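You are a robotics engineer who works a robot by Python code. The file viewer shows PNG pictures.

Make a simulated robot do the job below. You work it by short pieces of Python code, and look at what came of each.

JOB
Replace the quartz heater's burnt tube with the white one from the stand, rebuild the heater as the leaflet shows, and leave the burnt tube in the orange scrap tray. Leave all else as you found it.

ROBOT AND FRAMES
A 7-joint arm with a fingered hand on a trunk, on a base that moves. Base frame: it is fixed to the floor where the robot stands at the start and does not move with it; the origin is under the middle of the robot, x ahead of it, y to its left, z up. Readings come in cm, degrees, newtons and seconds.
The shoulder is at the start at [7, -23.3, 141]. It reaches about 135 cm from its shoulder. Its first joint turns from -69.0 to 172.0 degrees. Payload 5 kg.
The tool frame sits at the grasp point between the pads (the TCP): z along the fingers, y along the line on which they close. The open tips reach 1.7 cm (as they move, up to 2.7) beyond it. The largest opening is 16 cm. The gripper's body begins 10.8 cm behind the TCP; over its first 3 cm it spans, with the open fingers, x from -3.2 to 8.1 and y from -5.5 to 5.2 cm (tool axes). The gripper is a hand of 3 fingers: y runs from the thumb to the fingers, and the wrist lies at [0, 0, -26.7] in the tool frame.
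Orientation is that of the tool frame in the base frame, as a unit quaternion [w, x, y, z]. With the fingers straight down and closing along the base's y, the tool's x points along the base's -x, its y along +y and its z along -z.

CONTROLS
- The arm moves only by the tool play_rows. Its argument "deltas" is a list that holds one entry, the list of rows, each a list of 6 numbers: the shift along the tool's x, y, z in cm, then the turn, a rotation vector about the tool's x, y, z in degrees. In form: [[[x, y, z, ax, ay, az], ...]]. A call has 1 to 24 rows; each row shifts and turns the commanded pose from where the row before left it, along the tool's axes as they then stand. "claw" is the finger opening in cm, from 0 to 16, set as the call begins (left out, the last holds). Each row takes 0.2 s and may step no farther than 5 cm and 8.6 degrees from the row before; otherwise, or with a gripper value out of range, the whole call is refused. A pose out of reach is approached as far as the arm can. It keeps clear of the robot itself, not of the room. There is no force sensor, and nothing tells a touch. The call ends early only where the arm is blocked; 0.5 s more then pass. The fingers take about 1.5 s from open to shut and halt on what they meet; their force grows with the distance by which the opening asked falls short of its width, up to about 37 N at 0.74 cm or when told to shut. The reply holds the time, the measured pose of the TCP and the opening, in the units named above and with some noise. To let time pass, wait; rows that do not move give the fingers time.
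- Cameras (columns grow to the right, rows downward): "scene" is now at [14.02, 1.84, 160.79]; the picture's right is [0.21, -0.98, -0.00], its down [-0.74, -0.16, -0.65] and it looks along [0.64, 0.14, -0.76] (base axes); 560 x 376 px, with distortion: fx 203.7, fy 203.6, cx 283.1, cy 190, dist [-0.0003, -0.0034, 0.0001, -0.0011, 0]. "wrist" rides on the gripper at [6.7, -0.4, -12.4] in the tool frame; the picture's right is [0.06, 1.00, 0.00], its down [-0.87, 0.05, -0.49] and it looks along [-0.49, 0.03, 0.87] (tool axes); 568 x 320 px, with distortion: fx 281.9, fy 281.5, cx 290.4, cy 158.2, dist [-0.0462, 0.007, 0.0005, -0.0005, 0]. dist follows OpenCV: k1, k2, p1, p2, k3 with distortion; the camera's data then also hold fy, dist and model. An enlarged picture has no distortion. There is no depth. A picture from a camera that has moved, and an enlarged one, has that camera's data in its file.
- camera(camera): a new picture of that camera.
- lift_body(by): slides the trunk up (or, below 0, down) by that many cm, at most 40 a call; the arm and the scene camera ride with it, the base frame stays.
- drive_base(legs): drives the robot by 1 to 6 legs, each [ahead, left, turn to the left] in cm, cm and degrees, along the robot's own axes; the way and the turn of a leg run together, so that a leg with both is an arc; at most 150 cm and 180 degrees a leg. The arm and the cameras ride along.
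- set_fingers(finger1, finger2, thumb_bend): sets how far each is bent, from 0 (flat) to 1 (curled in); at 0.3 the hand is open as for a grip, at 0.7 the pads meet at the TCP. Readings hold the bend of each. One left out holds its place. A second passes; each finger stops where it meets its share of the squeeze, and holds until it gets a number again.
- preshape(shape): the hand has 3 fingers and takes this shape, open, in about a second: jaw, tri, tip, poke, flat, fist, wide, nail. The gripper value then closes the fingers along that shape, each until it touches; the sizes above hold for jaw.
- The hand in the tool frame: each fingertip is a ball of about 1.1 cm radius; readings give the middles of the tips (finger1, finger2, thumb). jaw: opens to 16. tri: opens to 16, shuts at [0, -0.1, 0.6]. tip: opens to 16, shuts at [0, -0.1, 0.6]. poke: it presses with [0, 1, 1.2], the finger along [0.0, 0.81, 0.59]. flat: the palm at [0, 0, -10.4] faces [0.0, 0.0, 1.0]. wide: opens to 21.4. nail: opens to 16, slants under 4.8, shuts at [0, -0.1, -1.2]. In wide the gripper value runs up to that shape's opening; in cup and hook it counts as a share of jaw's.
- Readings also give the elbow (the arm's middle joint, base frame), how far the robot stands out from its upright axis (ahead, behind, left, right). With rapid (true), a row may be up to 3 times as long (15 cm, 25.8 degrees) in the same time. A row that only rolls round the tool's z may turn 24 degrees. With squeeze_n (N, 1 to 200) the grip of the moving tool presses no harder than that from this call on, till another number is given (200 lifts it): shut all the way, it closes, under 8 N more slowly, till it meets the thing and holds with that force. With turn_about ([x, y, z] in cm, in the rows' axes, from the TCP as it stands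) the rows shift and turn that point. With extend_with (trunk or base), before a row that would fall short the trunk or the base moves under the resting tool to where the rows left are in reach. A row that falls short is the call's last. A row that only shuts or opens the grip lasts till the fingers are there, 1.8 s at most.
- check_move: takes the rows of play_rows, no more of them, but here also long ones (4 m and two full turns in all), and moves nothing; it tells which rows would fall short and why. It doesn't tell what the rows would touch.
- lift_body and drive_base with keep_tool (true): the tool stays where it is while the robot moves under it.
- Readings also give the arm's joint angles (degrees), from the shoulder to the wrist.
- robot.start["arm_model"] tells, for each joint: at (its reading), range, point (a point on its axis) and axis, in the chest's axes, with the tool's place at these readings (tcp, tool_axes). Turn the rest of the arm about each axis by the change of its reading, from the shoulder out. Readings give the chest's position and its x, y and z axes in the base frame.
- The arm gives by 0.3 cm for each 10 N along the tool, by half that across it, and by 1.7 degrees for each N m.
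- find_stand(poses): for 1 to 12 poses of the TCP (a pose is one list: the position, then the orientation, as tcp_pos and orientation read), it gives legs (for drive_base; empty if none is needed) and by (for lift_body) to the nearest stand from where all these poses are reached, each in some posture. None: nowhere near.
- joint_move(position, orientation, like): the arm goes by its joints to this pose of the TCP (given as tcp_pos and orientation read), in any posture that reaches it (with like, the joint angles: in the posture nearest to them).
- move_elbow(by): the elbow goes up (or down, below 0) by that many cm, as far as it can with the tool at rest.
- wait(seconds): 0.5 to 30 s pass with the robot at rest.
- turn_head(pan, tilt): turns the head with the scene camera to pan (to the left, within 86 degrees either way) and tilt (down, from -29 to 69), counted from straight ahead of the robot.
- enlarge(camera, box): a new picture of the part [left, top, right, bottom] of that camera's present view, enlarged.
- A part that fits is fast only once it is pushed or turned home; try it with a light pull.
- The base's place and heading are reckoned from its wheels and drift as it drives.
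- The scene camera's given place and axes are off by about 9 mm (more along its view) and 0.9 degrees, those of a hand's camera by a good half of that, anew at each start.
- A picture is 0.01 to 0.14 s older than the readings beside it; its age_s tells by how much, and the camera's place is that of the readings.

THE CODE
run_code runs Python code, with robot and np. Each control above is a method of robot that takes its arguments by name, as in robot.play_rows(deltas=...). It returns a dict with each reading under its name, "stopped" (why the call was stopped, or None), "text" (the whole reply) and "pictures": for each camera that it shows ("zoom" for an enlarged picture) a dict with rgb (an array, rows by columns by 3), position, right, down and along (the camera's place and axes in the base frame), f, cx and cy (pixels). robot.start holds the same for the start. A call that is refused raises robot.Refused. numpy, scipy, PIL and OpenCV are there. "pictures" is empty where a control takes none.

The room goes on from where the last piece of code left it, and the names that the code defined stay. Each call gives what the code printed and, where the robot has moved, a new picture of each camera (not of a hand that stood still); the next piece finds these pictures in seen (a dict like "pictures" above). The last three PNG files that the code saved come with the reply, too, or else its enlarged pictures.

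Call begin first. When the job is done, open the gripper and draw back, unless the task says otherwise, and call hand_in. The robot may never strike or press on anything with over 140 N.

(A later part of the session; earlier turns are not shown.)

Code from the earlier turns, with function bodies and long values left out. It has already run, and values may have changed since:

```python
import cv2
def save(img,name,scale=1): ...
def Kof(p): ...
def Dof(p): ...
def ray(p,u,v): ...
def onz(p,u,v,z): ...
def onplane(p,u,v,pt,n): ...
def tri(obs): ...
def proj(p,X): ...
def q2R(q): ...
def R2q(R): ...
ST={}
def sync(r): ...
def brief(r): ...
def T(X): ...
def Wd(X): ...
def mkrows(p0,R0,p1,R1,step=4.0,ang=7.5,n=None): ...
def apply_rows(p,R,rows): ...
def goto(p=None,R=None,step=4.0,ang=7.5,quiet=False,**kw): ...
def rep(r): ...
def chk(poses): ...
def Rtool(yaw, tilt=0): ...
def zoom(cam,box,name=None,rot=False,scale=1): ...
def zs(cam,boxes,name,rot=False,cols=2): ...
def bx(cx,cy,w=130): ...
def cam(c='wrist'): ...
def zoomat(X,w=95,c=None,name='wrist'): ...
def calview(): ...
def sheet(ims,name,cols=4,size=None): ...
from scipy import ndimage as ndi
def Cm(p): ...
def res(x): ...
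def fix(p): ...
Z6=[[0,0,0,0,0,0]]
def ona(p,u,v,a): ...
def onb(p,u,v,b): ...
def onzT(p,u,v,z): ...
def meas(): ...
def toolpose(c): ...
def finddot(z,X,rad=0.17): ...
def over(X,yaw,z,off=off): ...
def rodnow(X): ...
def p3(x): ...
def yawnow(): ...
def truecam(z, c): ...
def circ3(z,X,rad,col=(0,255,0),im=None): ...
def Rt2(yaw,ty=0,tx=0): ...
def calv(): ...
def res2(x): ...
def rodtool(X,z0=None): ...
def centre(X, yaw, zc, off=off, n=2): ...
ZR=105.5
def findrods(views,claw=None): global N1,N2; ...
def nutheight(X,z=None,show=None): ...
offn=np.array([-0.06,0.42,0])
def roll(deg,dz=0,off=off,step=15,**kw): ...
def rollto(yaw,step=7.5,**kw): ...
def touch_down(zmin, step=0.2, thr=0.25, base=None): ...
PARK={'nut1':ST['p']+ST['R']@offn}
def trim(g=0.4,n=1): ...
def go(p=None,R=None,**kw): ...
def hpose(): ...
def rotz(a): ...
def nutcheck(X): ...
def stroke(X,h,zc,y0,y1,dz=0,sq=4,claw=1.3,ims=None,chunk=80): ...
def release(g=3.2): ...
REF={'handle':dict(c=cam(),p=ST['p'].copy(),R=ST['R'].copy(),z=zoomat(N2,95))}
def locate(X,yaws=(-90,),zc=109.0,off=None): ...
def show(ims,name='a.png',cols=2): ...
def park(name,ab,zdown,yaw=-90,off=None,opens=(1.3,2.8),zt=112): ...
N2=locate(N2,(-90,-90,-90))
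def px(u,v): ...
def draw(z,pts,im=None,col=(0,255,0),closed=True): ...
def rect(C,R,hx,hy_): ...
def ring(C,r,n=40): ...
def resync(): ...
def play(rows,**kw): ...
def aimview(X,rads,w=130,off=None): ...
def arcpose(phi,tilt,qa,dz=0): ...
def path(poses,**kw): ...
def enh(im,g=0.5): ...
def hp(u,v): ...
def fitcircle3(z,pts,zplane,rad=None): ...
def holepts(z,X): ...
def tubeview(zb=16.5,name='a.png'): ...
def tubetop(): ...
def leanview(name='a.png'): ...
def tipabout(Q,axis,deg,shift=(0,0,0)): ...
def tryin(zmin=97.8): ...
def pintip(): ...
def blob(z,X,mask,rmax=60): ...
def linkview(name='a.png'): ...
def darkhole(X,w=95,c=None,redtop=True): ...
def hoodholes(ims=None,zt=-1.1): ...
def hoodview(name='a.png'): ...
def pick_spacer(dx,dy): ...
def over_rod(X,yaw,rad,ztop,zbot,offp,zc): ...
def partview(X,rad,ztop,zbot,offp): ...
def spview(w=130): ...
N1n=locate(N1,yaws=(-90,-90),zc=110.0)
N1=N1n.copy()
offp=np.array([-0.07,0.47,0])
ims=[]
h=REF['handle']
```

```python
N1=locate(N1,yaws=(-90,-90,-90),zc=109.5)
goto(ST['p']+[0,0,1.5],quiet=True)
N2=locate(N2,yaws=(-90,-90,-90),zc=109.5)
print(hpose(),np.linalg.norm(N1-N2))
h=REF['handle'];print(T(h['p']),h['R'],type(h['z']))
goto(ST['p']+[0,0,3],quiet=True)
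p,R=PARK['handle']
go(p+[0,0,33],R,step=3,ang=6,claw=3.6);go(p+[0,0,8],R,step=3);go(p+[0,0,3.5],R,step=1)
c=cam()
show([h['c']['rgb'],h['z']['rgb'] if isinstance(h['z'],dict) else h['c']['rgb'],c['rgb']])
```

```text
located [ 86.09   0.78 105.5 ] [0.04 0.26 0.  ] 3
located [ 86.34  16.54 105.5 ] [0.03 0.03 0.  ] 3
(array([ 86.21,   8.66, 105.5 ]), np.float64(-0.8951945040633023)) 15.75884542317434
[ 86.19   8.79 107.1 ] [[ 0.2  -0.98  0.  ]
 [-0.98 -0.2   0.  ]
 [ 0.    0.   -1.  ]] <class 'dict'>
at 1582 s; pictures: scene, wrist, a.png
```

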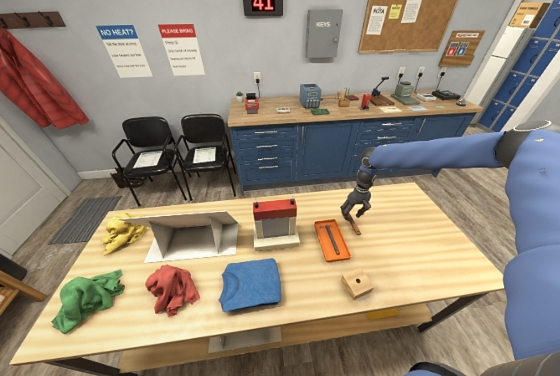

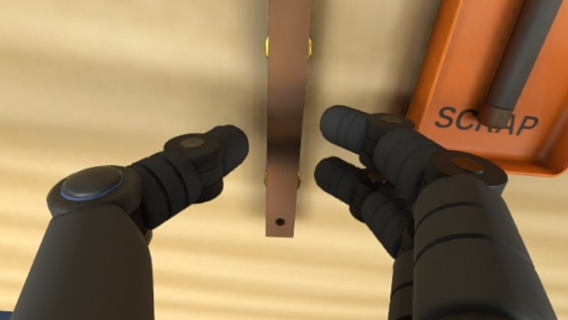

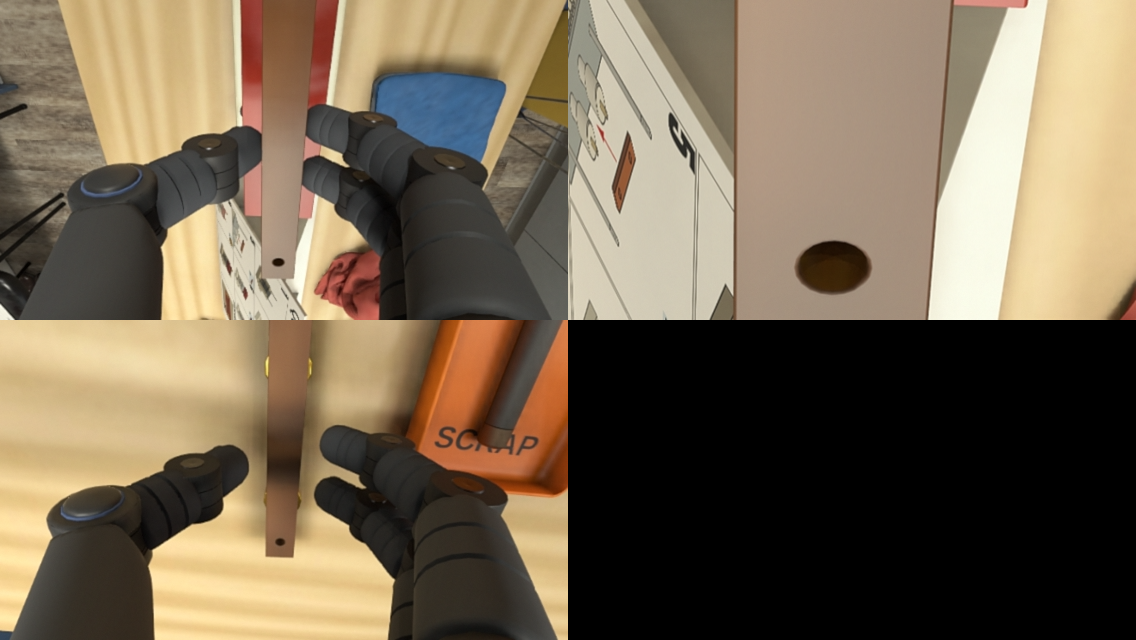

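```python
N1=Wd([86.12,0.93,105.5])
print(hpose(),np.linalg.norm(N1-N2))
p,R=PARK['handle']
go(p+[0,0,1.0],R,step=0.7);goto(p,R,step=0.3)
a=cam()['rgb']
r=play(Z6*7,claw=1.2,squeeze_n=6);print(r['finger_gap'],r['fingertips'])
b=cam()['rgb']
goto(ST['p']+[0,0,1.5],step=0.3,quiet=True);goto(ST['p']+[0,0,5],step=1,quiet=True);robot.wait(seconds=0.5)
c=cam();P,Rr=toolpose(c)
z=fix(zoomat(P+Rr@np.array([-7.82,-0.05,0.15]),95,fix(c)))
h=REF['handle']
show([a,b,c['rgb'],z['rgb']])
```

```text
(array([ 86.23,   8.73, 105.5 ]), np.float64(-0.7910031292503577)) 15.611454561952252
t 1584.8 tcpT [ 90.03 -32.71  79.43] errT [-0.11  0.09 -0.02] errR [ 0.12  0.1  -0.01] gap 3.48 j [88.4, 48.2, -122.5, 81.6, -56.4, 3.3, 32.3] elbT [ 57.49 -47.75 139.46]
2.12 [[1.54, 2.07, 0.58], [-1.54, 2.1, 0.51], [0.05, -1.92, 0.34]]
at 1590 s; pictures: scene, wrist, a.png
```

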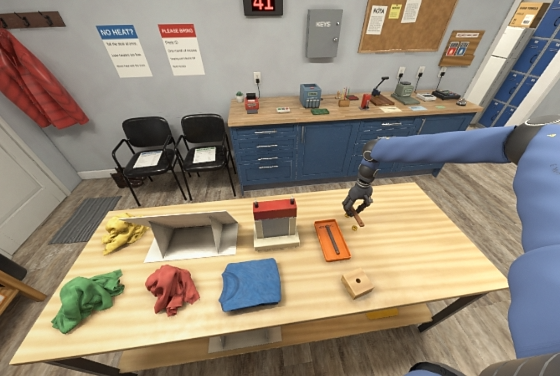

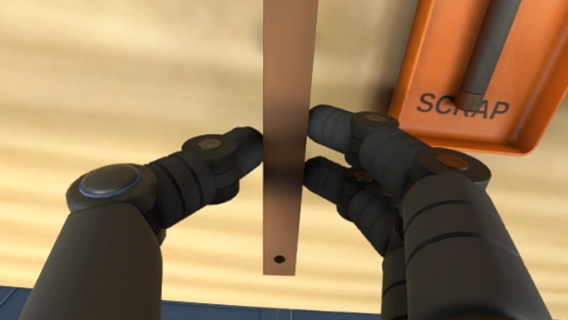

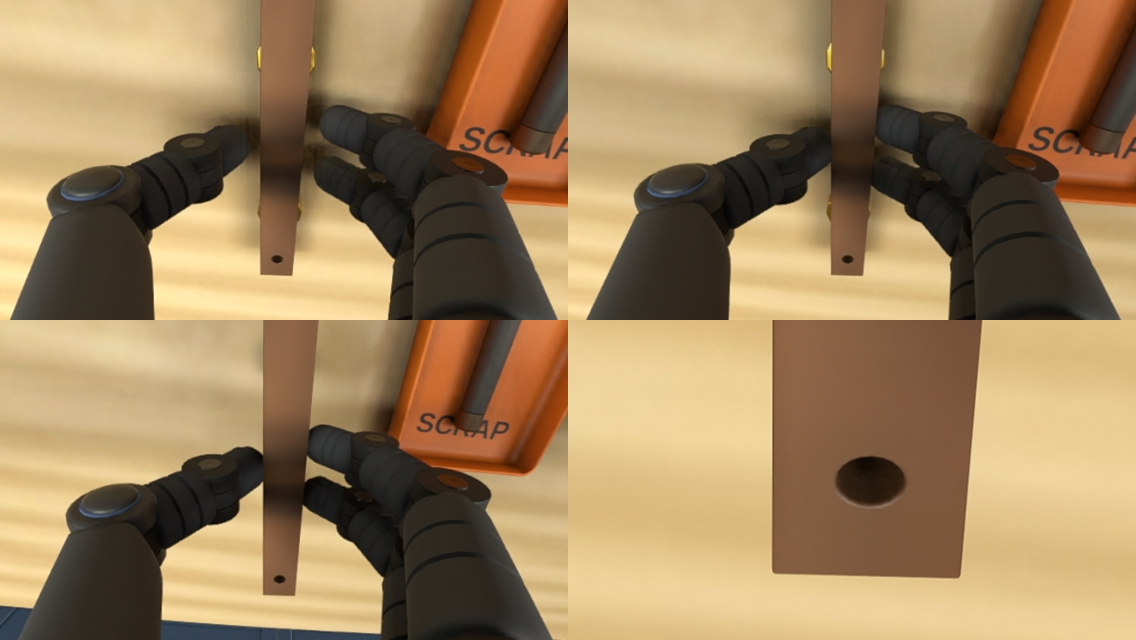

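```python
def on_tool(z,P,R,u,v,zt):
    d=z['right']*(u-z['cx'])/z['f']+z['down']*(v-z['cy'])/z['f']+z['along']
    o=R.T@(z['position']-P);d=R.T@d;return o+d*(zt-o[2])/d[2]
def zoomtool(Xt,w=95):
    # zoom on a tool-frame point; returns picture and the tool pose that belongs to that same picture
    c=cam();P,R=toolpose(c);z=zoomat(P+R@np.array(Xt),w,fix(c))
    return z,c
def ztoolpose(z,c):
    # rotation between the zoom and the full camera is fixed; position is the same
    return None
c=cam();P,R=toolpose(c);z=zoomat(P+R@np.array([-7.8,0,0.15]),95,fix(c))
print({k:(v if k!='rgb' else v.shape) for k,v in z.items()})
print({k:(v if k!='rgb' else v.shape) for k,v in c.items()})
print({k:(v if k!='rgb' else v.shape) for k,v in REF['handle']['z'].items()})
```

```text
{'position': array([ 89.07, -14.28,  98.4 ]), 'right': array([-0.33,  0.95,  0.  ]), 'down': array([0.82, 0.28, 0.49]), 'along': array([ 0.46,  0.16, -0.87]), 'f': 1629.3, 'cx': 359.2, 'cy': -428.7, 'age_s': 0.029, 'rgb': (319, 568, 3)}
{'position': array([ 89.07, -14.28,  98.4 ]), 'right': array([-0.33,  0.95,  0.  ]), 'down': array([0.82, 0.28, 0.49]), 'along': array([ 0.46,  0.16, -0.87]), 'f': 281.9, 'cx': 290.4, 'cy': 158.2, 'fy': 281.5, 'dist': array([-0.05,  0.01,  0.  , -0.  ,  0.  ]), 'model': 'radial', 'age_s': 0.029, 'rgb': (320, 568, 3)}
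{'position': array([ 83.83,  21.17, 119.19]), 'right': array([-0.96, -0.26,  0.  ]), 'down': array([-0.23,  0.84,  0.49]), 'along': array([-0.13,  0.48, -0.87]), 'f': 1639.6, 'cx': 336.0, 'cy': -343.4, 'age_s': 0.048, 'rgb': (319, 568, 3)}
at 1590 s; pictures: 2685_zoom.png
```

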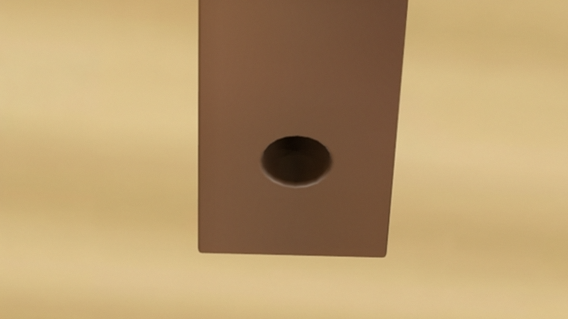

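```python
def tz(z,u,v,zt):
    P,R=toolpose(z);return on_tool(fix(z),P,R,u,v,zt)
def ptz(z,Xt):
    P,R=toolpose(z);return proj(fix(z),P+R@np.array(Xt,float))[0]
def edges(z,xs,zt=0.15,y0=-0.05,hw=1.1,win=18):
    g=cv2.GaussianBlur(z['rgb'].astype(float),(0,0),1.0);out=[]
    for x in xs:
        e=[]
        for s in (-1,1):
            u,v=ptz(z,[x,y0+s*hw,zt]);v=int(round(v));u=int(round(u))
            if not(3<v<315 and win+2<u<566-win): e=None;break
            row=g[v-2:v+3,u-win:u+win+1].mean(0);d=np.linalg.norm(np.diff(row,axis=0),axis=1);k=np.argmax(d)
            ks=np.arange(max(0,k-2),min(len(d),k+3));uu=u-win+0.5+(ks*d[ks]).sum()/d[ks].sum()
            e.append(tz(z,uu,v,zt))
        if e: out.append([round(x,2),round((e[0][1]+e[1][1])/2,3),round(e[1][1]-e[0][1],3)])
    return out
def holec(z,zt=0.15,X=(-7.8,0)):
    u,v=ptz(z,[X[0],X[1],zt]);g=cv2.GaussianBlur(z['rgb'].astype(float),(0,0),1.0).sum(2)
    pts=[]
    for it in range(2):
        pts=[]
        for t in np.linspace(0,2*np.pi,36,endpoint=False):
            rr=np.arange(12,52,0.5);val=ndi.map_coordinates(g,[v+0.72*rr*np.sin(t),u+rr*np.cos(t)],order=1);k=np.argmax(np.diff(val));r0=rr[k]+0.25
            pts.append([u+r0*np.cos(t),v+0.72*r0*np.sin(t)])
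        pts=np.array(pts);(u,v),ax,an=cv2.fitEllipse(pts.astype(np.float32))
    q=np.array([tz(z,a,b,zt)[:2] for a,b in pts]);A=np.c_[2*q,np.ones(len(q))];s=np.linalg.lstsq(A,(q**2).sum(1),rcond=None)[0]
    return s[:2],np.sqrt(s[2]+s[:2]@s[:2])
def handle_state():
    c=cam();P,R=toolpose(c);cf=fix(c);ims=[]
    for xc,xs in ((-7.8,(-8.8,-7,-6)),(-3.5,(-4.5,-3.5,-2.8)),(4.3,(3.6,4.2,4.8)),(5.8,(5.4,5.9,6.3))):
        z=zoomat(P+R@np.array([xc,0,0.15]),95,cf);print(edges(z,xs));ims.append(z['rgb'])
        if xc<-7: print('hole',holec(z))
    return ims
zr=REF['handle']['z'];print('REF',edges(zr,(-8.8,-7,-6,-5,-4.5)),holec(zr))
show(handle_state())
```

```text
REF [[-8.8, np.float64(-0.027), np.float64(2.44)], [-7, np.float64(0.074), np.float64(2.249)], [-6, np.float64(0.064), np.float64(2.161)], [-5, np.float64(0.065), np.float64(2.156)], [-4.5, np.float64(0.064), np.float64(2.154)]] (array([-8.15,  0.07]), np.float64(0.4286490245985928))
[[-8.8, np.float64(0.142), np.float64(2.206)], [-7, np.float64(0.136), np.float64(2.201)], [-6, np.float64(0.132), np.float64(2.209)]]
hole (array([-7.86,  0.15]), np.float64(0.3945413393653153))
[[-4.5, np.float64(0.123), np.float64(2.206)], [-3.5, np.float64(0.118), np.float64(2.202)], [-2.8, np.float64(0.116), np.float64(2.204)]]
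[[3.6, np.float64(-0.005), np.float64(2.35)], [4.2, np.float64(0.029), np.float64(2.285)], [4.8, np.float64(0.073), np.float64(2.195)]]
[[5.4, np.float64(0.014), np.float64(2.306)], [5.9, np.float64(-0.035), np.float64(2.396)], [6.3, np.float64(0.037), np.float64(2.251)]]
at 1590 s; pictures: a.png
```

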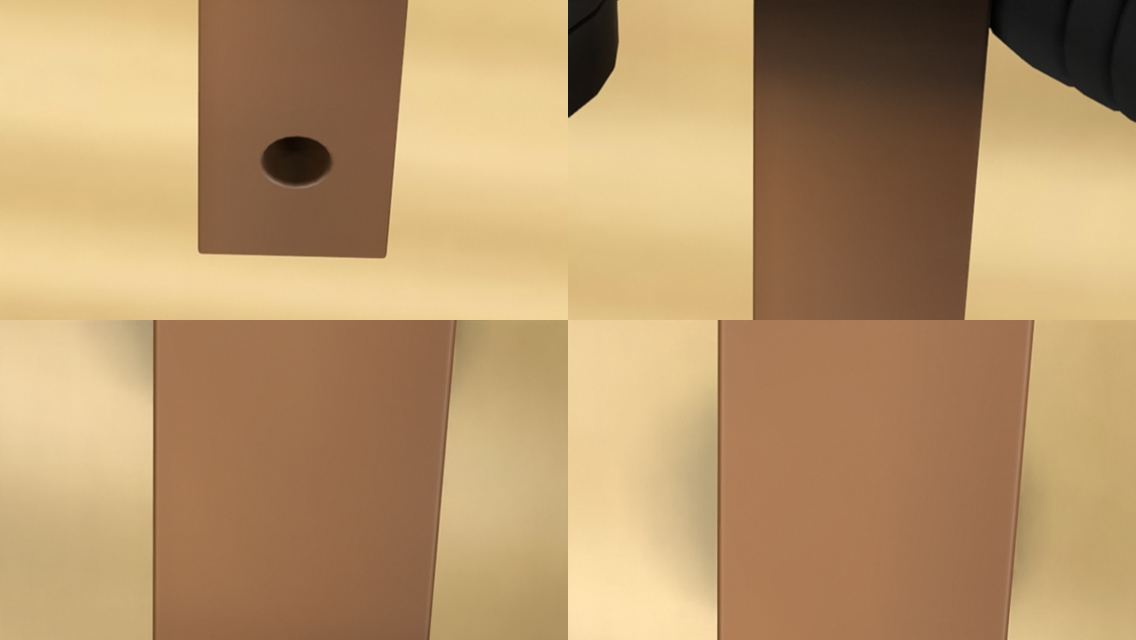

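```python
N1=Wd([86.10,0.94,105.5]);N2=Wd([86.38,16.54,105.5]);M=(N1+N2)/2
offh=np.array([-0.04,0.10,0]);yh=-91.3
goto(ST['p']+[0,0,28],step=2.5,quiet=True)
p,R=over(M,yh,113,offh)
go(p,R,step=2.5,ang=5)
res={}
ims=[]
for name,X,sh in (('N2',N2,[0,-2.2,0]),('N1',N1,[3.5,-2.2,0])):
    p,R=over(M,yh,109.5,offh);go(p+R@sh,R,step=1.5);o=[]
    for k in range(3):
        robot.wait(seconds=0.5);c=cam();z=fix(zoomat(X,95,fix(c)));d=finddot(z,X)
        if d: o.append(T(onz(z,*d,ZR)))
    ims.append(draw(z,ring(X,0.19)));print(name,np.round(o,2))
ims+=handle_state()[:2]
show(ims)
```

```text
N2 [[ 86.35  16.42 105.5 ]
 [ 86.36  16.42 105.5 ]
 [ 86.35  16.42 105.5 ]]
N1 []
[[-8.8, np.float64(-0.041), np.float64(2.391)], [-7, np.float64(-0.028), np.float64(2.179)], [-6, np.float64(-0.222), np.float64(2.215)]]
hole (array([-7.87,  0.22]), np.float64(0.4129768018461588))
[[-4.5, np.float64(-0.126), np.float64(2.126)], [-3.5, np.float64(-0.031), np.float64(2.075)], [-2.8, np.float64(-0.081), np.float64(2.259)]]
[[3.6, np.float64(-0.114), np.float64(2.334)], [4.2, np.float64(-0.115), np.float64(2.26)], [4.8, np.float64(-0.089), np.float64(2.307)]]
[[5.4, np.float64(-0.119), np.float64(2.275)], [5.9, np.float64(-0.086), np.float64(2.35)], [6.3, np.float64(-0.062), np.float64(2.391)]]
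at 1604 s; pictures: scene, wrist, a.png
```

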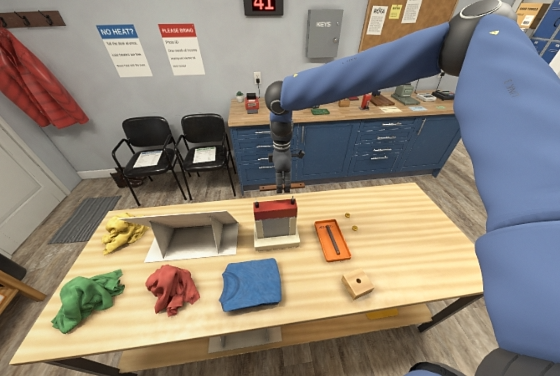

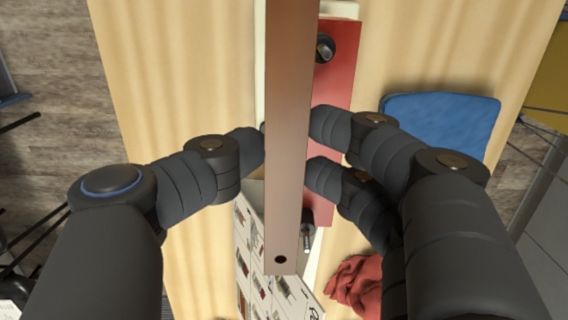

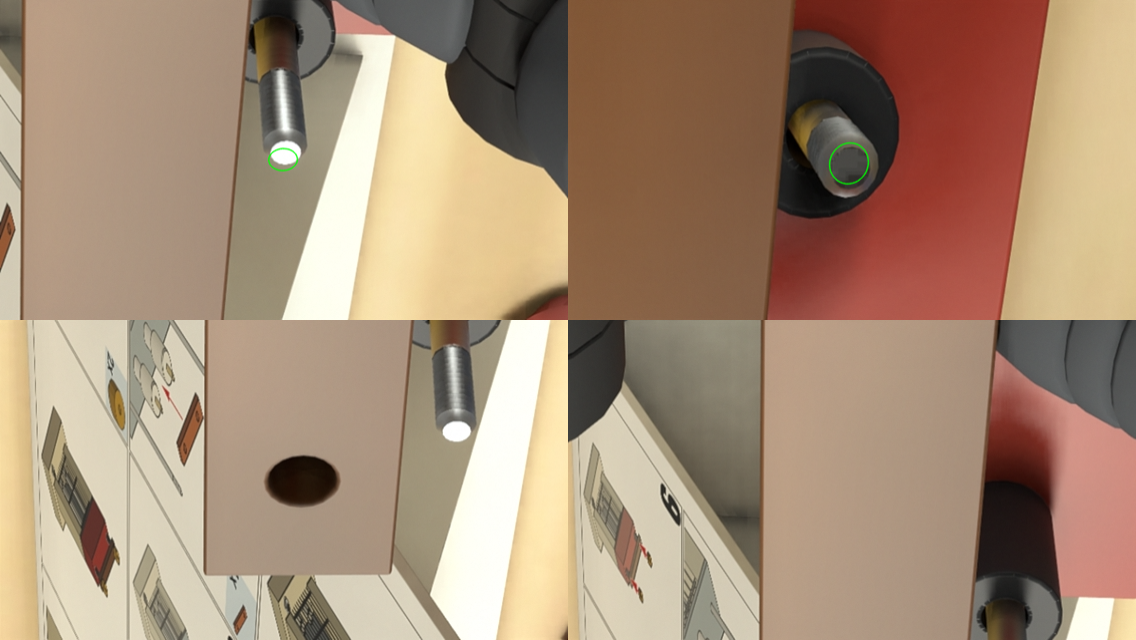

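```python
def handle_state(y0=0.18,win=14):
    c=cam();P,R=toolpose(c);cf=fix(c);ims=[];E=[]
    for xc,xs in ((-7.8,(-8.8,-8.2,-7,-6)),(-3.5,(-4.5,-3.5,-2.8)),(4.3,(3.6,4.2,4.8)),(5.8,(5.4,5.9,6.3))):
        z=zoomat(P+R@np.array([xc,0,0.15]),95,cf);e=edges(z,xs,y0=y0,win=win);E+=e;ims.append(z['rgb'])
        if xc<-7: print('hole',holec(z,X=(-7.85,y0)))
    E=np.array(E);print(E.T);ok=np.abs(E[:,2]-np.median(E[:,2]))<0.03
    k=np.polyfit(E[ok,0],E[ok,1],1);print('slope deg',np.degrees(k[0]),'y0',k[1]);return ims,k
np.set_printoptions(precision=3,linewidth=160)
ims,k=handle_state();show(ims)
```

```text
hole (array([-7.869,  0.215]), np.float64(0.41289997144501184))
[[-8.8   -8.2   -7.    -6.    -4.5   -3.5   -2.8    3.6    4.2    4.8    5.4    5.9    6.3  ]
 [ 0.197  0.194  0.186  0.187  0.203  0.215  0.2    0.187  0.172  0.184  0.182  0.178  0.169]
 [ 2.177  2.177  2.177  2.174  2.141  2.166  2.138  2.198  2.168  2.194  2.192  2.188  2.17 ]]
slope deg -0.07324548350268764 y0 0.18607103299974428
at 1604 s; pictures: a.png
```

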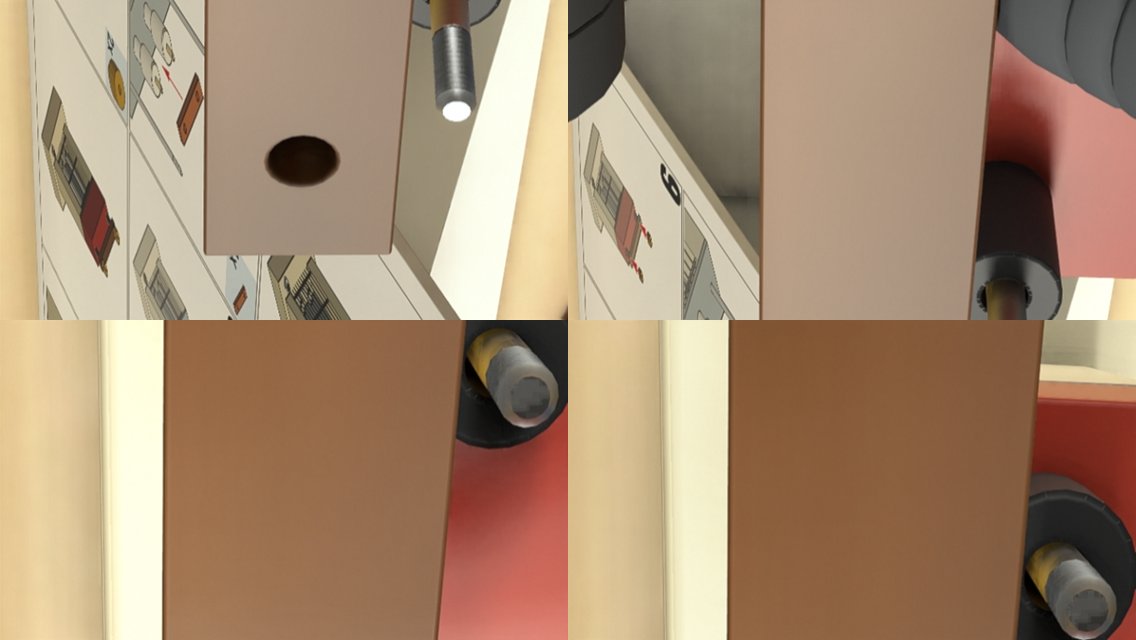

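```python
offh=np.array([-0.05,0.19,0]);yh=-91.1
M=Wd([86.23,8.72,105.5])
go(*over(M,yh,109.0,offh),step=1);go(*over(M,yh,107.5,offh),step=0.5);go(*over(M,yh,107.0,offh),step=0.3)
def hv():
    robot.wait(seconds=0.5);c=cam();P,R=toolpose(c);z=zoomat(P+R@np.array([-7.8,0,0.15]),95,fix(c))
    im=draw(fix(z),ring(P+R@np.array([-7.87,0.2,0.15]),0.41));return im,T(P+R@offh)
ims=[]
for zz in (106.9,106.5,106.2,105.9):
    r=goto([ST['p'][0],ST['p'][1],zz],step=0.15,quiet=True);im,P=hv();ims.append(im);print(zz,P,r['finger_gap'])
show(ims)
```

```text
106.9 [ 86.19    8.778 106.826] 1.98
106.5 [ 86.223   8.665 106.582] 1.98
106.2 [ 86.224   8.866 106.287] 1.98
105.9 [ 86.301   8.823 105.852] 1.98
at 1613 s; pictures: scene, wrist, a.png
```

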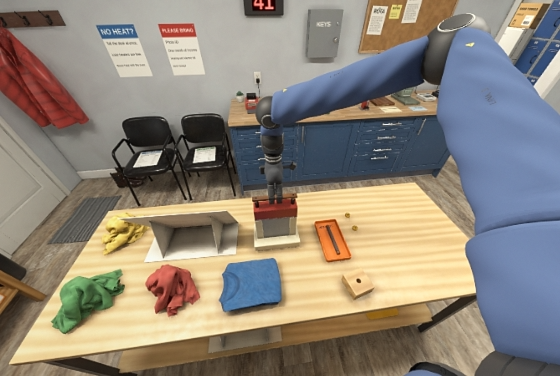

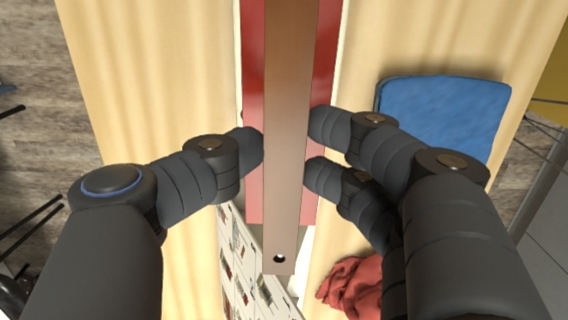

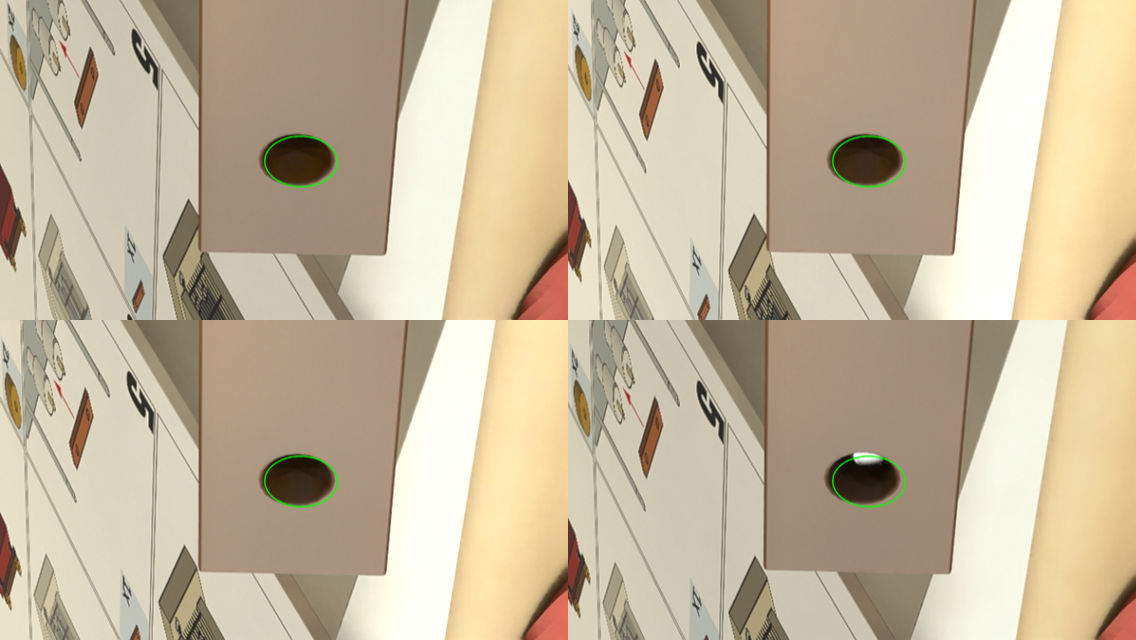

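```python
ims=[]
for zz in (105.5,105.0,104.5,104.15):
    r=goto([ST['p'][0],ST['p'][1],zz],step=0.15,quiet=True);im,P=hv();ims.append(im);print(zz,P,r['finger_gap'])
    c=cam();Pp,Rr=toolpose(c)
    if zz==105.5:
        z=zoomat(Pp+Rr@np.array([5.8,0,0.15]),95,fix(c));e=edges(z,(5.4,5.9,6.3),y0=0.17,win=16);print(e)
        if np.median([x[2] for x in e])>2.26: print('near end up');break
show(ims)
```

```text
105.5 [ 86.325   8.75  105.606] 1.98
[[5.4, np.float64(0.11), np.float64(2.17)], [5.9, np.float64(0.125), np.float64(2.195)], [6.3, np.float64(0.123), np.float64(2.194)]]
105.0 [ 86.251   8.687 105.053] 1.98
104.5 [ 86.293   8.734 104.707] 1.94
104.15 [ 86.199   8.722 104.34 ] 1.94
at 1619 s; pictures: scene, wrist, a.png
```

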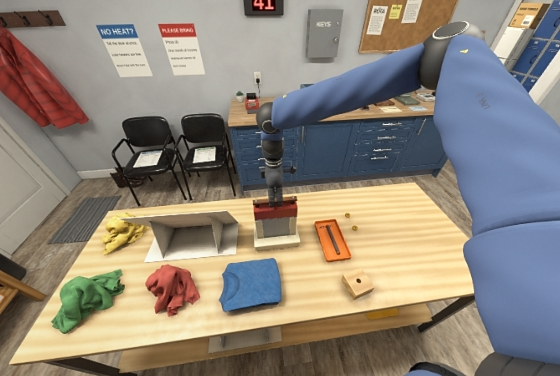

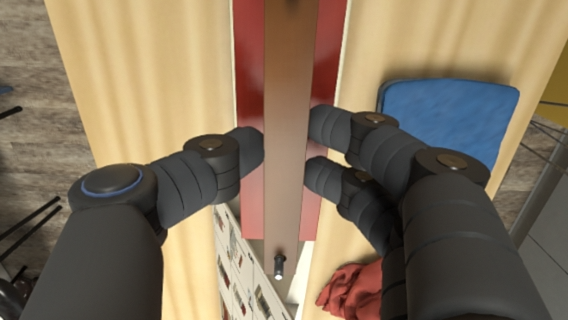

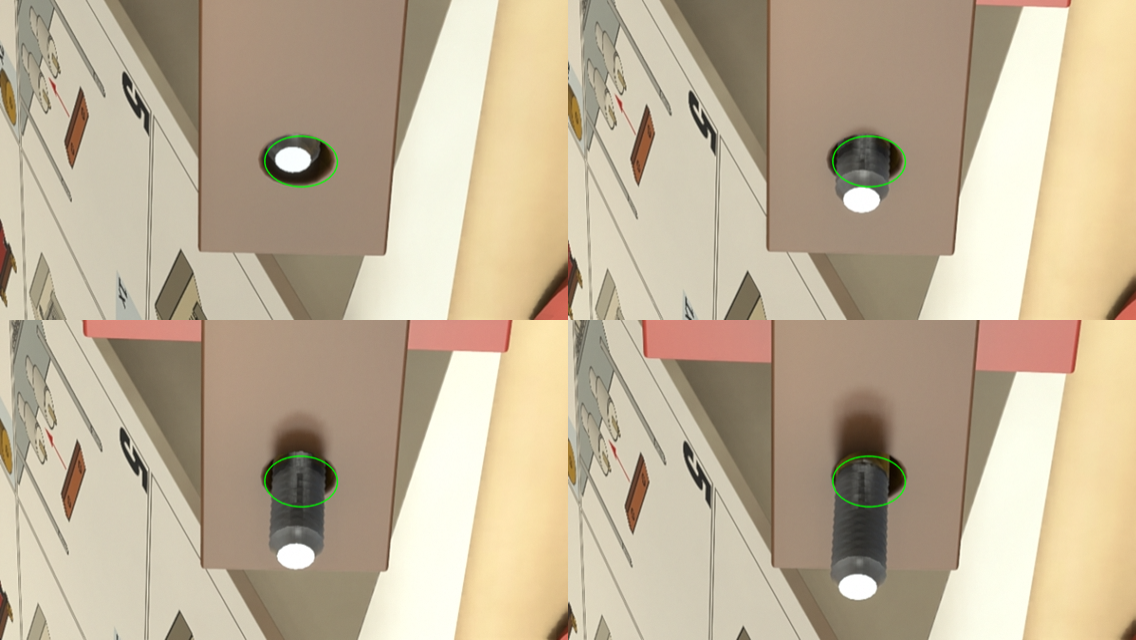

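```python
r=goto([ST['p'][0],ST['p'][1],104.05],quiet=True);print(r['tcp_pos'])
for g in (2.6,3.6): play(Z6*2,claw=g,squeeze_n=20)
goto(ST['p']+[0,0,5.5],step=1,quiet=True)
ims=[]
for X in (N1,N2):
    go(*over(X,-90,109.0,offn),step=2.5)
    o=[]
    for k in range(3):
        robot.wait(seconds=0.5);Y,P,R=rodnow(X)
        if Y is not None:o.append(T(Y))
    print(np.round(o,2));ims.append(zoomat(X-[0,0,1],110)['rgb']);ims.append(cam()['rgb'])
show(ims)
```

```text
[82.31, 27.46, 104.13]
[[ 86.12   0.92 105.5 ]
 [ 86.12   0.93 105.5 ]
 [ 86.12   0.92 105.5 ]]
[[ 86.33  16.53 105.5 ]
 [ 86.33  16.53 105.5 ]
 [ 86.33  16.53 105.5 ]]
at 1630 s; pictures: scene, wrist, a.png
```

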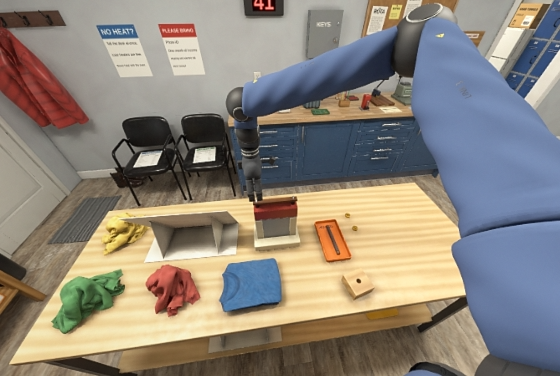

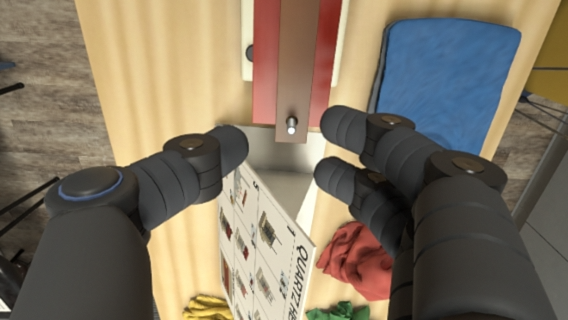

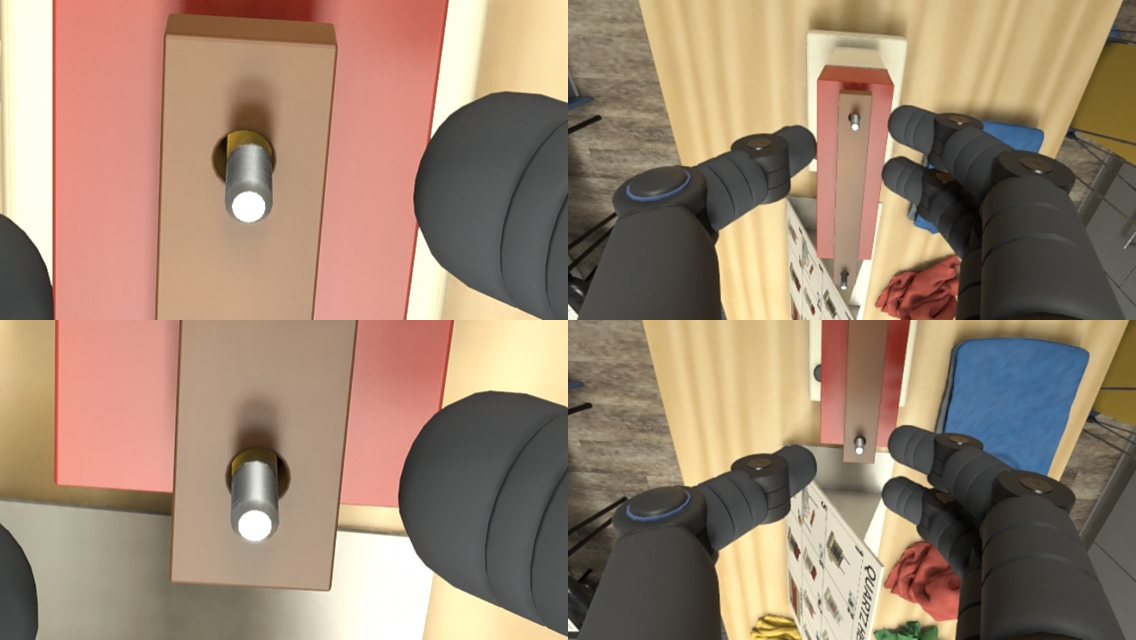

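```python
N1=Wd([86.11,0.93,105.5]);N2=Wd([86.36,16.53,105.5])
goto(ST['p']+[0,0,3],quiet=True)
X=PARK['nut2']
go(*over(X,-90,112,offn),step=3,claw=3.6);go(*over(X,-90,87,offn),step=3);go(*over(X,-90,81.5,offn),step=1)
a=aimview(X,[(1.4,78.43),(0.35,78.43)])
show([a,cam()['rgb']])
```

```text
at 1641 s; pictures: scene, wrist, a.png
```

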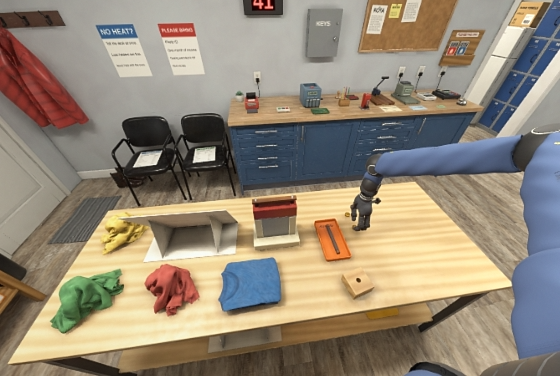

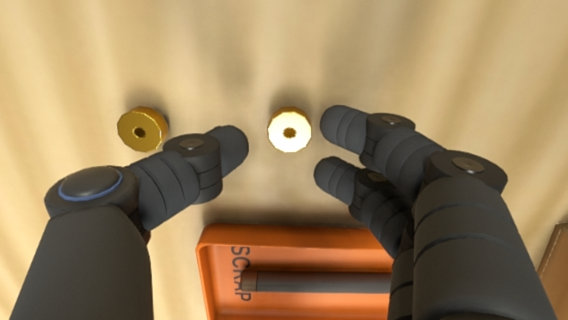

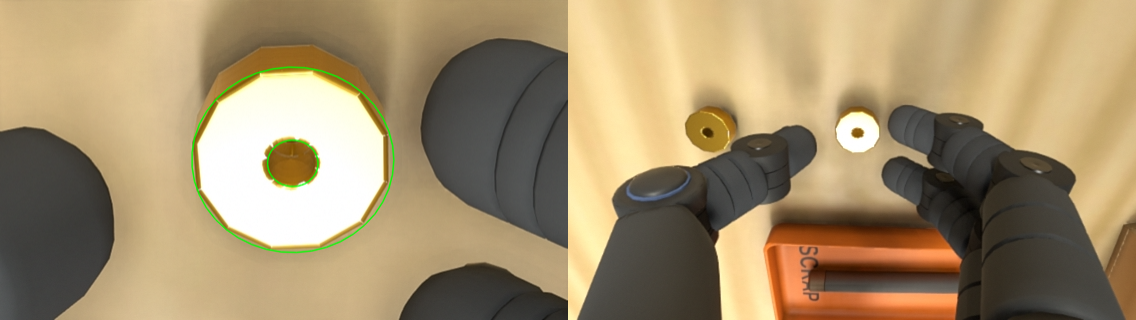

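```python
go(*over(X,-90,79.7,offn),step=0.6,claw=3.3)
r=goto(*over(X,-90,79.0,offn),step=0.2)
def nv(off=offn,zt=0.55,w=110):
    robot.wait(seconds=0.5);c=cam();P,R=toolpose(c);za=fix(zoomat(P+R@(off+[0,0,zt+0.3]),w,fix(c)))
    im=draw(za,ring(P+R@(off+[0,0,zt]),1.4));im=draw(za,ring(P+R@(off+[0,0,zt]),0.35),im);return im
ims=[nv()]
r=play(Z6*7,claw=1.3,squeeze_n=4);print(r['finger_gap'],r['fingertips']);ims.append(nv())
goto(ST['p']+[0,0,1.2],step=0.3,quiet=True);ims.append(nv())
r=goto(ST['p']+[0,0,2],step=0.5,quiet=True);ims.append(nv());print(r['finger_gap'],r['fingertips'])
show(ims)
```

```text
t 1644.2 tcpT [ 85.901 -32.971  78.95 ] errT [-0.15  0.14 -0.05] errR [-0.054  0.25   0.073] gap 3.16 j [89.3, 51.0, -125.0, 87.4, -54.6, 0.6, -53.0] elbT [ 55.521 -49.699 140.13 ]
1.93 [[1.53, 1.84, 0.5], [-1.47, 1.99, 0.52], [0.03, -2.1, 0.59]]
1.93 [[1.53, 1.84, 0.5], [-1.47, 1.99, 0.52], [0.03, -2.1, 0.59]]
at 1651 s; pictures: scene, wrist, a.png
```

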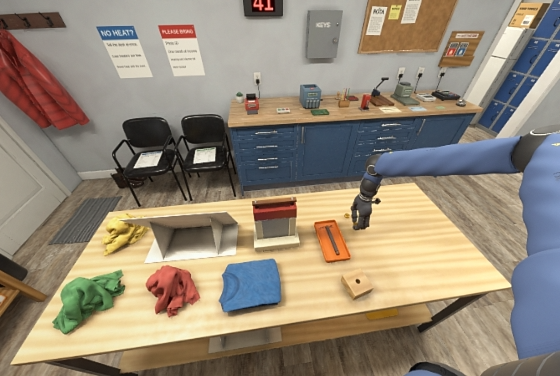

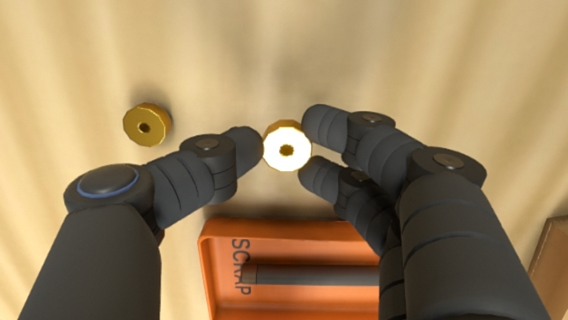

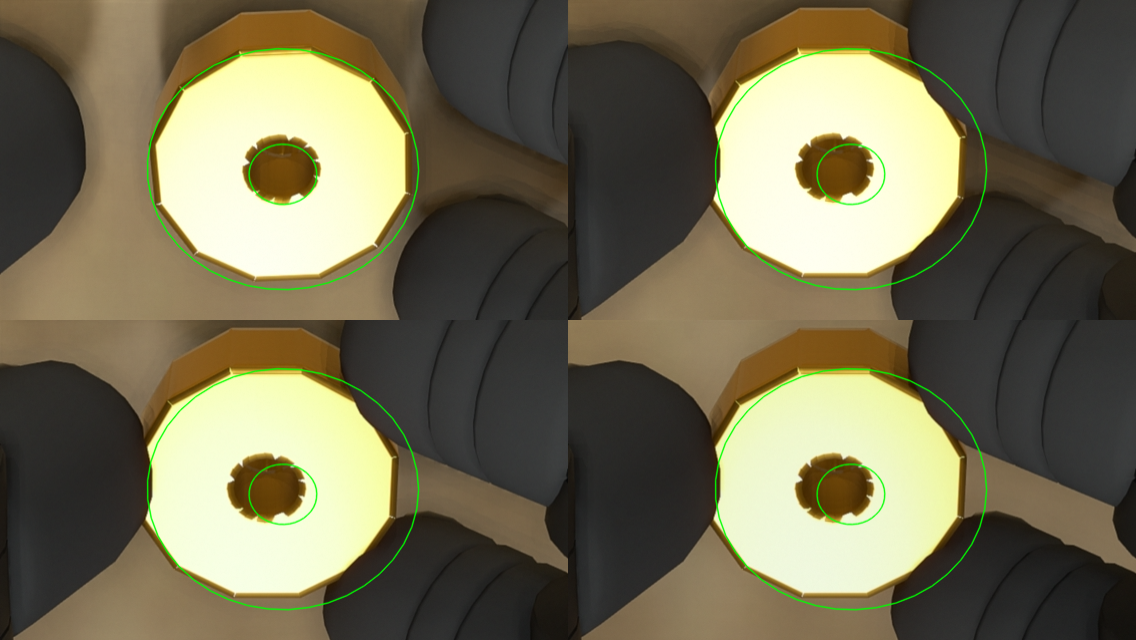

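```python
offq=np.array([0.0,0.245,0])
goto(ST['p']+[0,0,30],step=3,quiet=True)
go(*over(N2,-90,113,offq),step=2.5);go(*over(N2,-90,112.0,offq),step=0.5)
def nutcentre(zt=0.57):
    c=cam();P,R=toolpose(c);z=zoomat(P+R@(offq+[0,0,zt]),95,fix(c));g=z['rgb'].astype(int)
    m=(g[...,1]<0.75*np.percentile(g[...,1],70));u,v=ptz(z,offq+[0,0,zt])
    yy,xx=np.mgrid[:m.shape[0],:m.shape[1]];m&=((xx-u)**2+(yy-v)**2<75**2)
    m=cv2.morphologyEx(m.astype(np.uint8),cv2.MORPH_OPEN,np.ones((3,3),np.uint8))
    pts=np.argwhere(m)[:,::-1];hull=cv2.convexHull(pts.astype(np.int32))[:,0]
    q=np.array([tz(z,a,b,zt)[:2] for a,b in hull]);mo=cv2.moments((q*100).astype(np.float32))
    return np.array([mo['m10'],mo['m01']])/mo['m00']/100,np.sqrt(mo['m00']/np.pi)/100
def rodtool(X):
    c=cam();z=zoomat(X,95,fix(c));P,R=toolpose(z);zf=fix(z);d=finddot(zf,X)
    return (R.T@(onz(zf,*d,ZR)-P) if d else None),R.T@(X-P),draw(zf,ring(X,0.19))
robot.wait(seconds=0.5)
print(nutcentre());q,e,im=rodtool(N2);print(q,e)
show([im,nv(offq,0.57)])
```

```text
(array([0.039, 0.243]), np.float64(0.3820285156876721))
[-0.017  0.205  6.455] [0.023 0.396 6.455]
at 1661 s; pictures: scene, wrist, a.png
```

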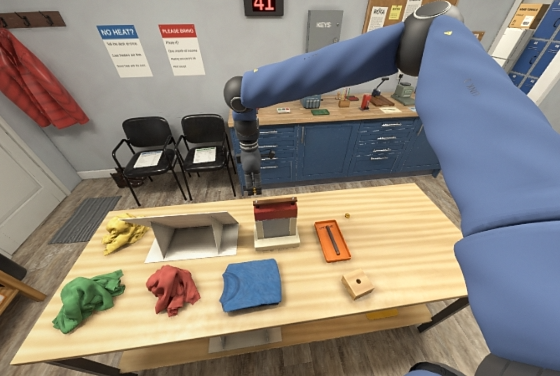

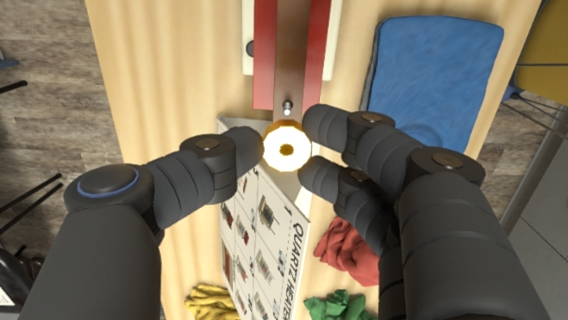

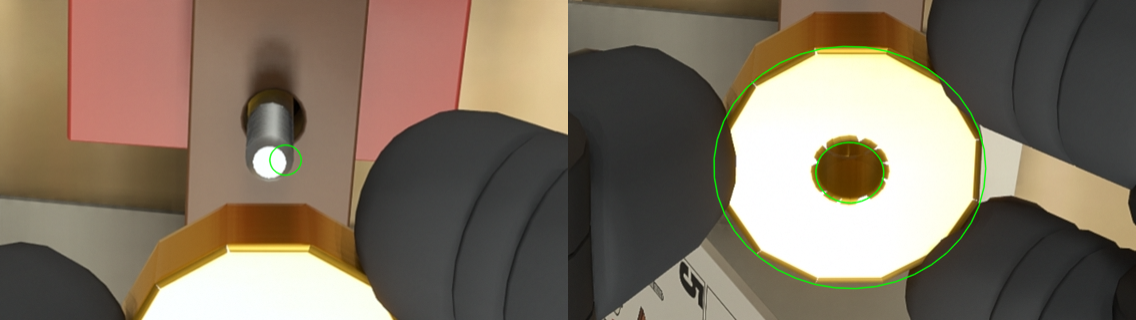

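```python
goto([ST['p'][0],ST['p'][1],110.8],step=0.4,quiet=True);robot.wait(seconds=0.5)
q,e,im=rodtool(N2);print(q,e);ims=[im]
if q is not None and np.abs(q[:2]-[0.02,0.243]).max()<0.25:
    goto(ST['p']+ST['R']@np.r_[(q[:2]-[0.02,0.243])*0.8,0],quiet=True)
for zz,st in ((108.0,0.5),(107.3,0.15),(107.0,0.1),(106.75,0.1),(106.55,0.1)):
    r=goto([ST['p'][0],ST['p'][1],zz],step=st,quiet=True);ims.append(nv(offq,0.57));cc=nutcentre();print(zz,T(r['tcp_pos']),r['finger_gap'],cc)
    if np.abs(cc[0]-[0.04,0.243]).max()>0.2 and zz>106.8: break
show(ims)
```

```text
[0.019 0.176 5.377] [-0.068  0.22   5.377]
108.0 [ 86.513  16.493 107.96 ] 1.83 (array([0.04 , 0.243]), np.float64(0.3832747130713542))
107.3 [ 86.642  16.382 107.22 ] 1.84 (array([0.051, 0.23 ]), np.float64(0.38332915849219346))
107.0 [ 86.59   16.425 106.94 ] 1.6 (array([0.044, 0.236]), np.float64(0.3827970637666185))
106.75 [ 86.541  16.344 106.88 ] 1.75 (array([0.048, 0.224]), np.float64(0.382663785240263))
106.55 [ 86.692  16.422 106.49 ] 1.75 (array([0.043, 0.237]), np.float64(0.38090152864453697))
at 1670 s; pictures: scene, wrist, a.png
```

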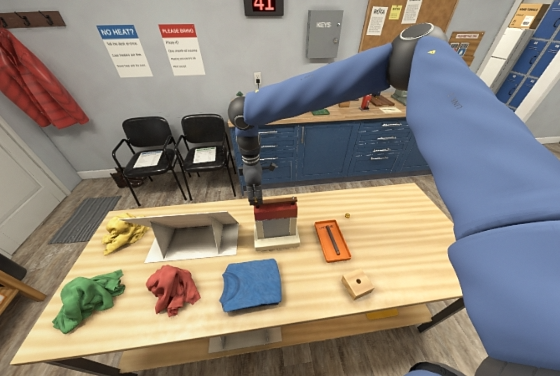

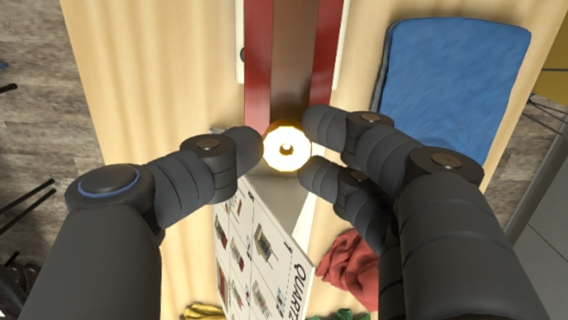

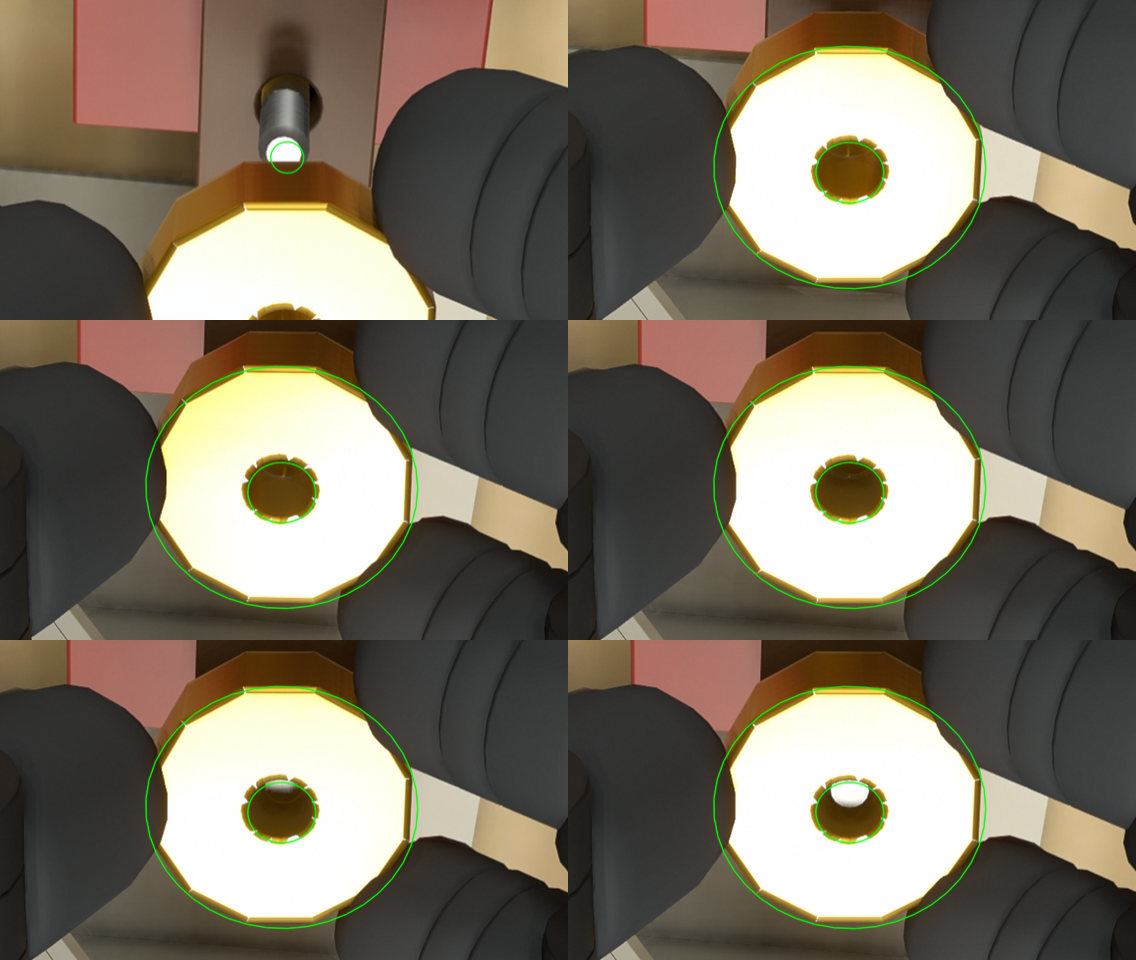

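```python
r=goto([ST['p'][0],ST['p'][1],106.4],step=0.08,quiet=True);ims=[nv(offq,0.57)];print(nutcentre())
offr=np.array([0.0,0.24,0])
for k in range(2):
    r=roll(-84,dz=-0.03,off=offr,step=8.4);print(T(np.array(r['tcp_pos'])-ST['p']),r['finger_gap'],r['fingertips']);ims.append(nv(offq,0.57))
release()
goto(ST['p']+[0,0,2.4],step=0.8,quiet=True)
rollto(-90,off=offn,step=20);go(*over(N2,-90,108.8,offn))
print(nutheight(N2,show=ims))
show(ims)
```

```text
(array([0.012, 0.257]), np.float64(0.38259814427348005))
[-0.155 -0.012  0.02 ] 1.79 [[1.45, 1.84, 0.69], [-1.49, 1.9, 0.75], [-0.02, -2.07, 0.49]]
[-0.245 -0.07   0.07 ] 1.76 [[1.45, 1.84, 0.69], [-1.49, 1.9, 0.75], [-0.02, -2.07, 0.49]]
(np.float64(0.418), np.float64(1.299), False)
at 1683 s; pictures: scene, wrist, a.png
```

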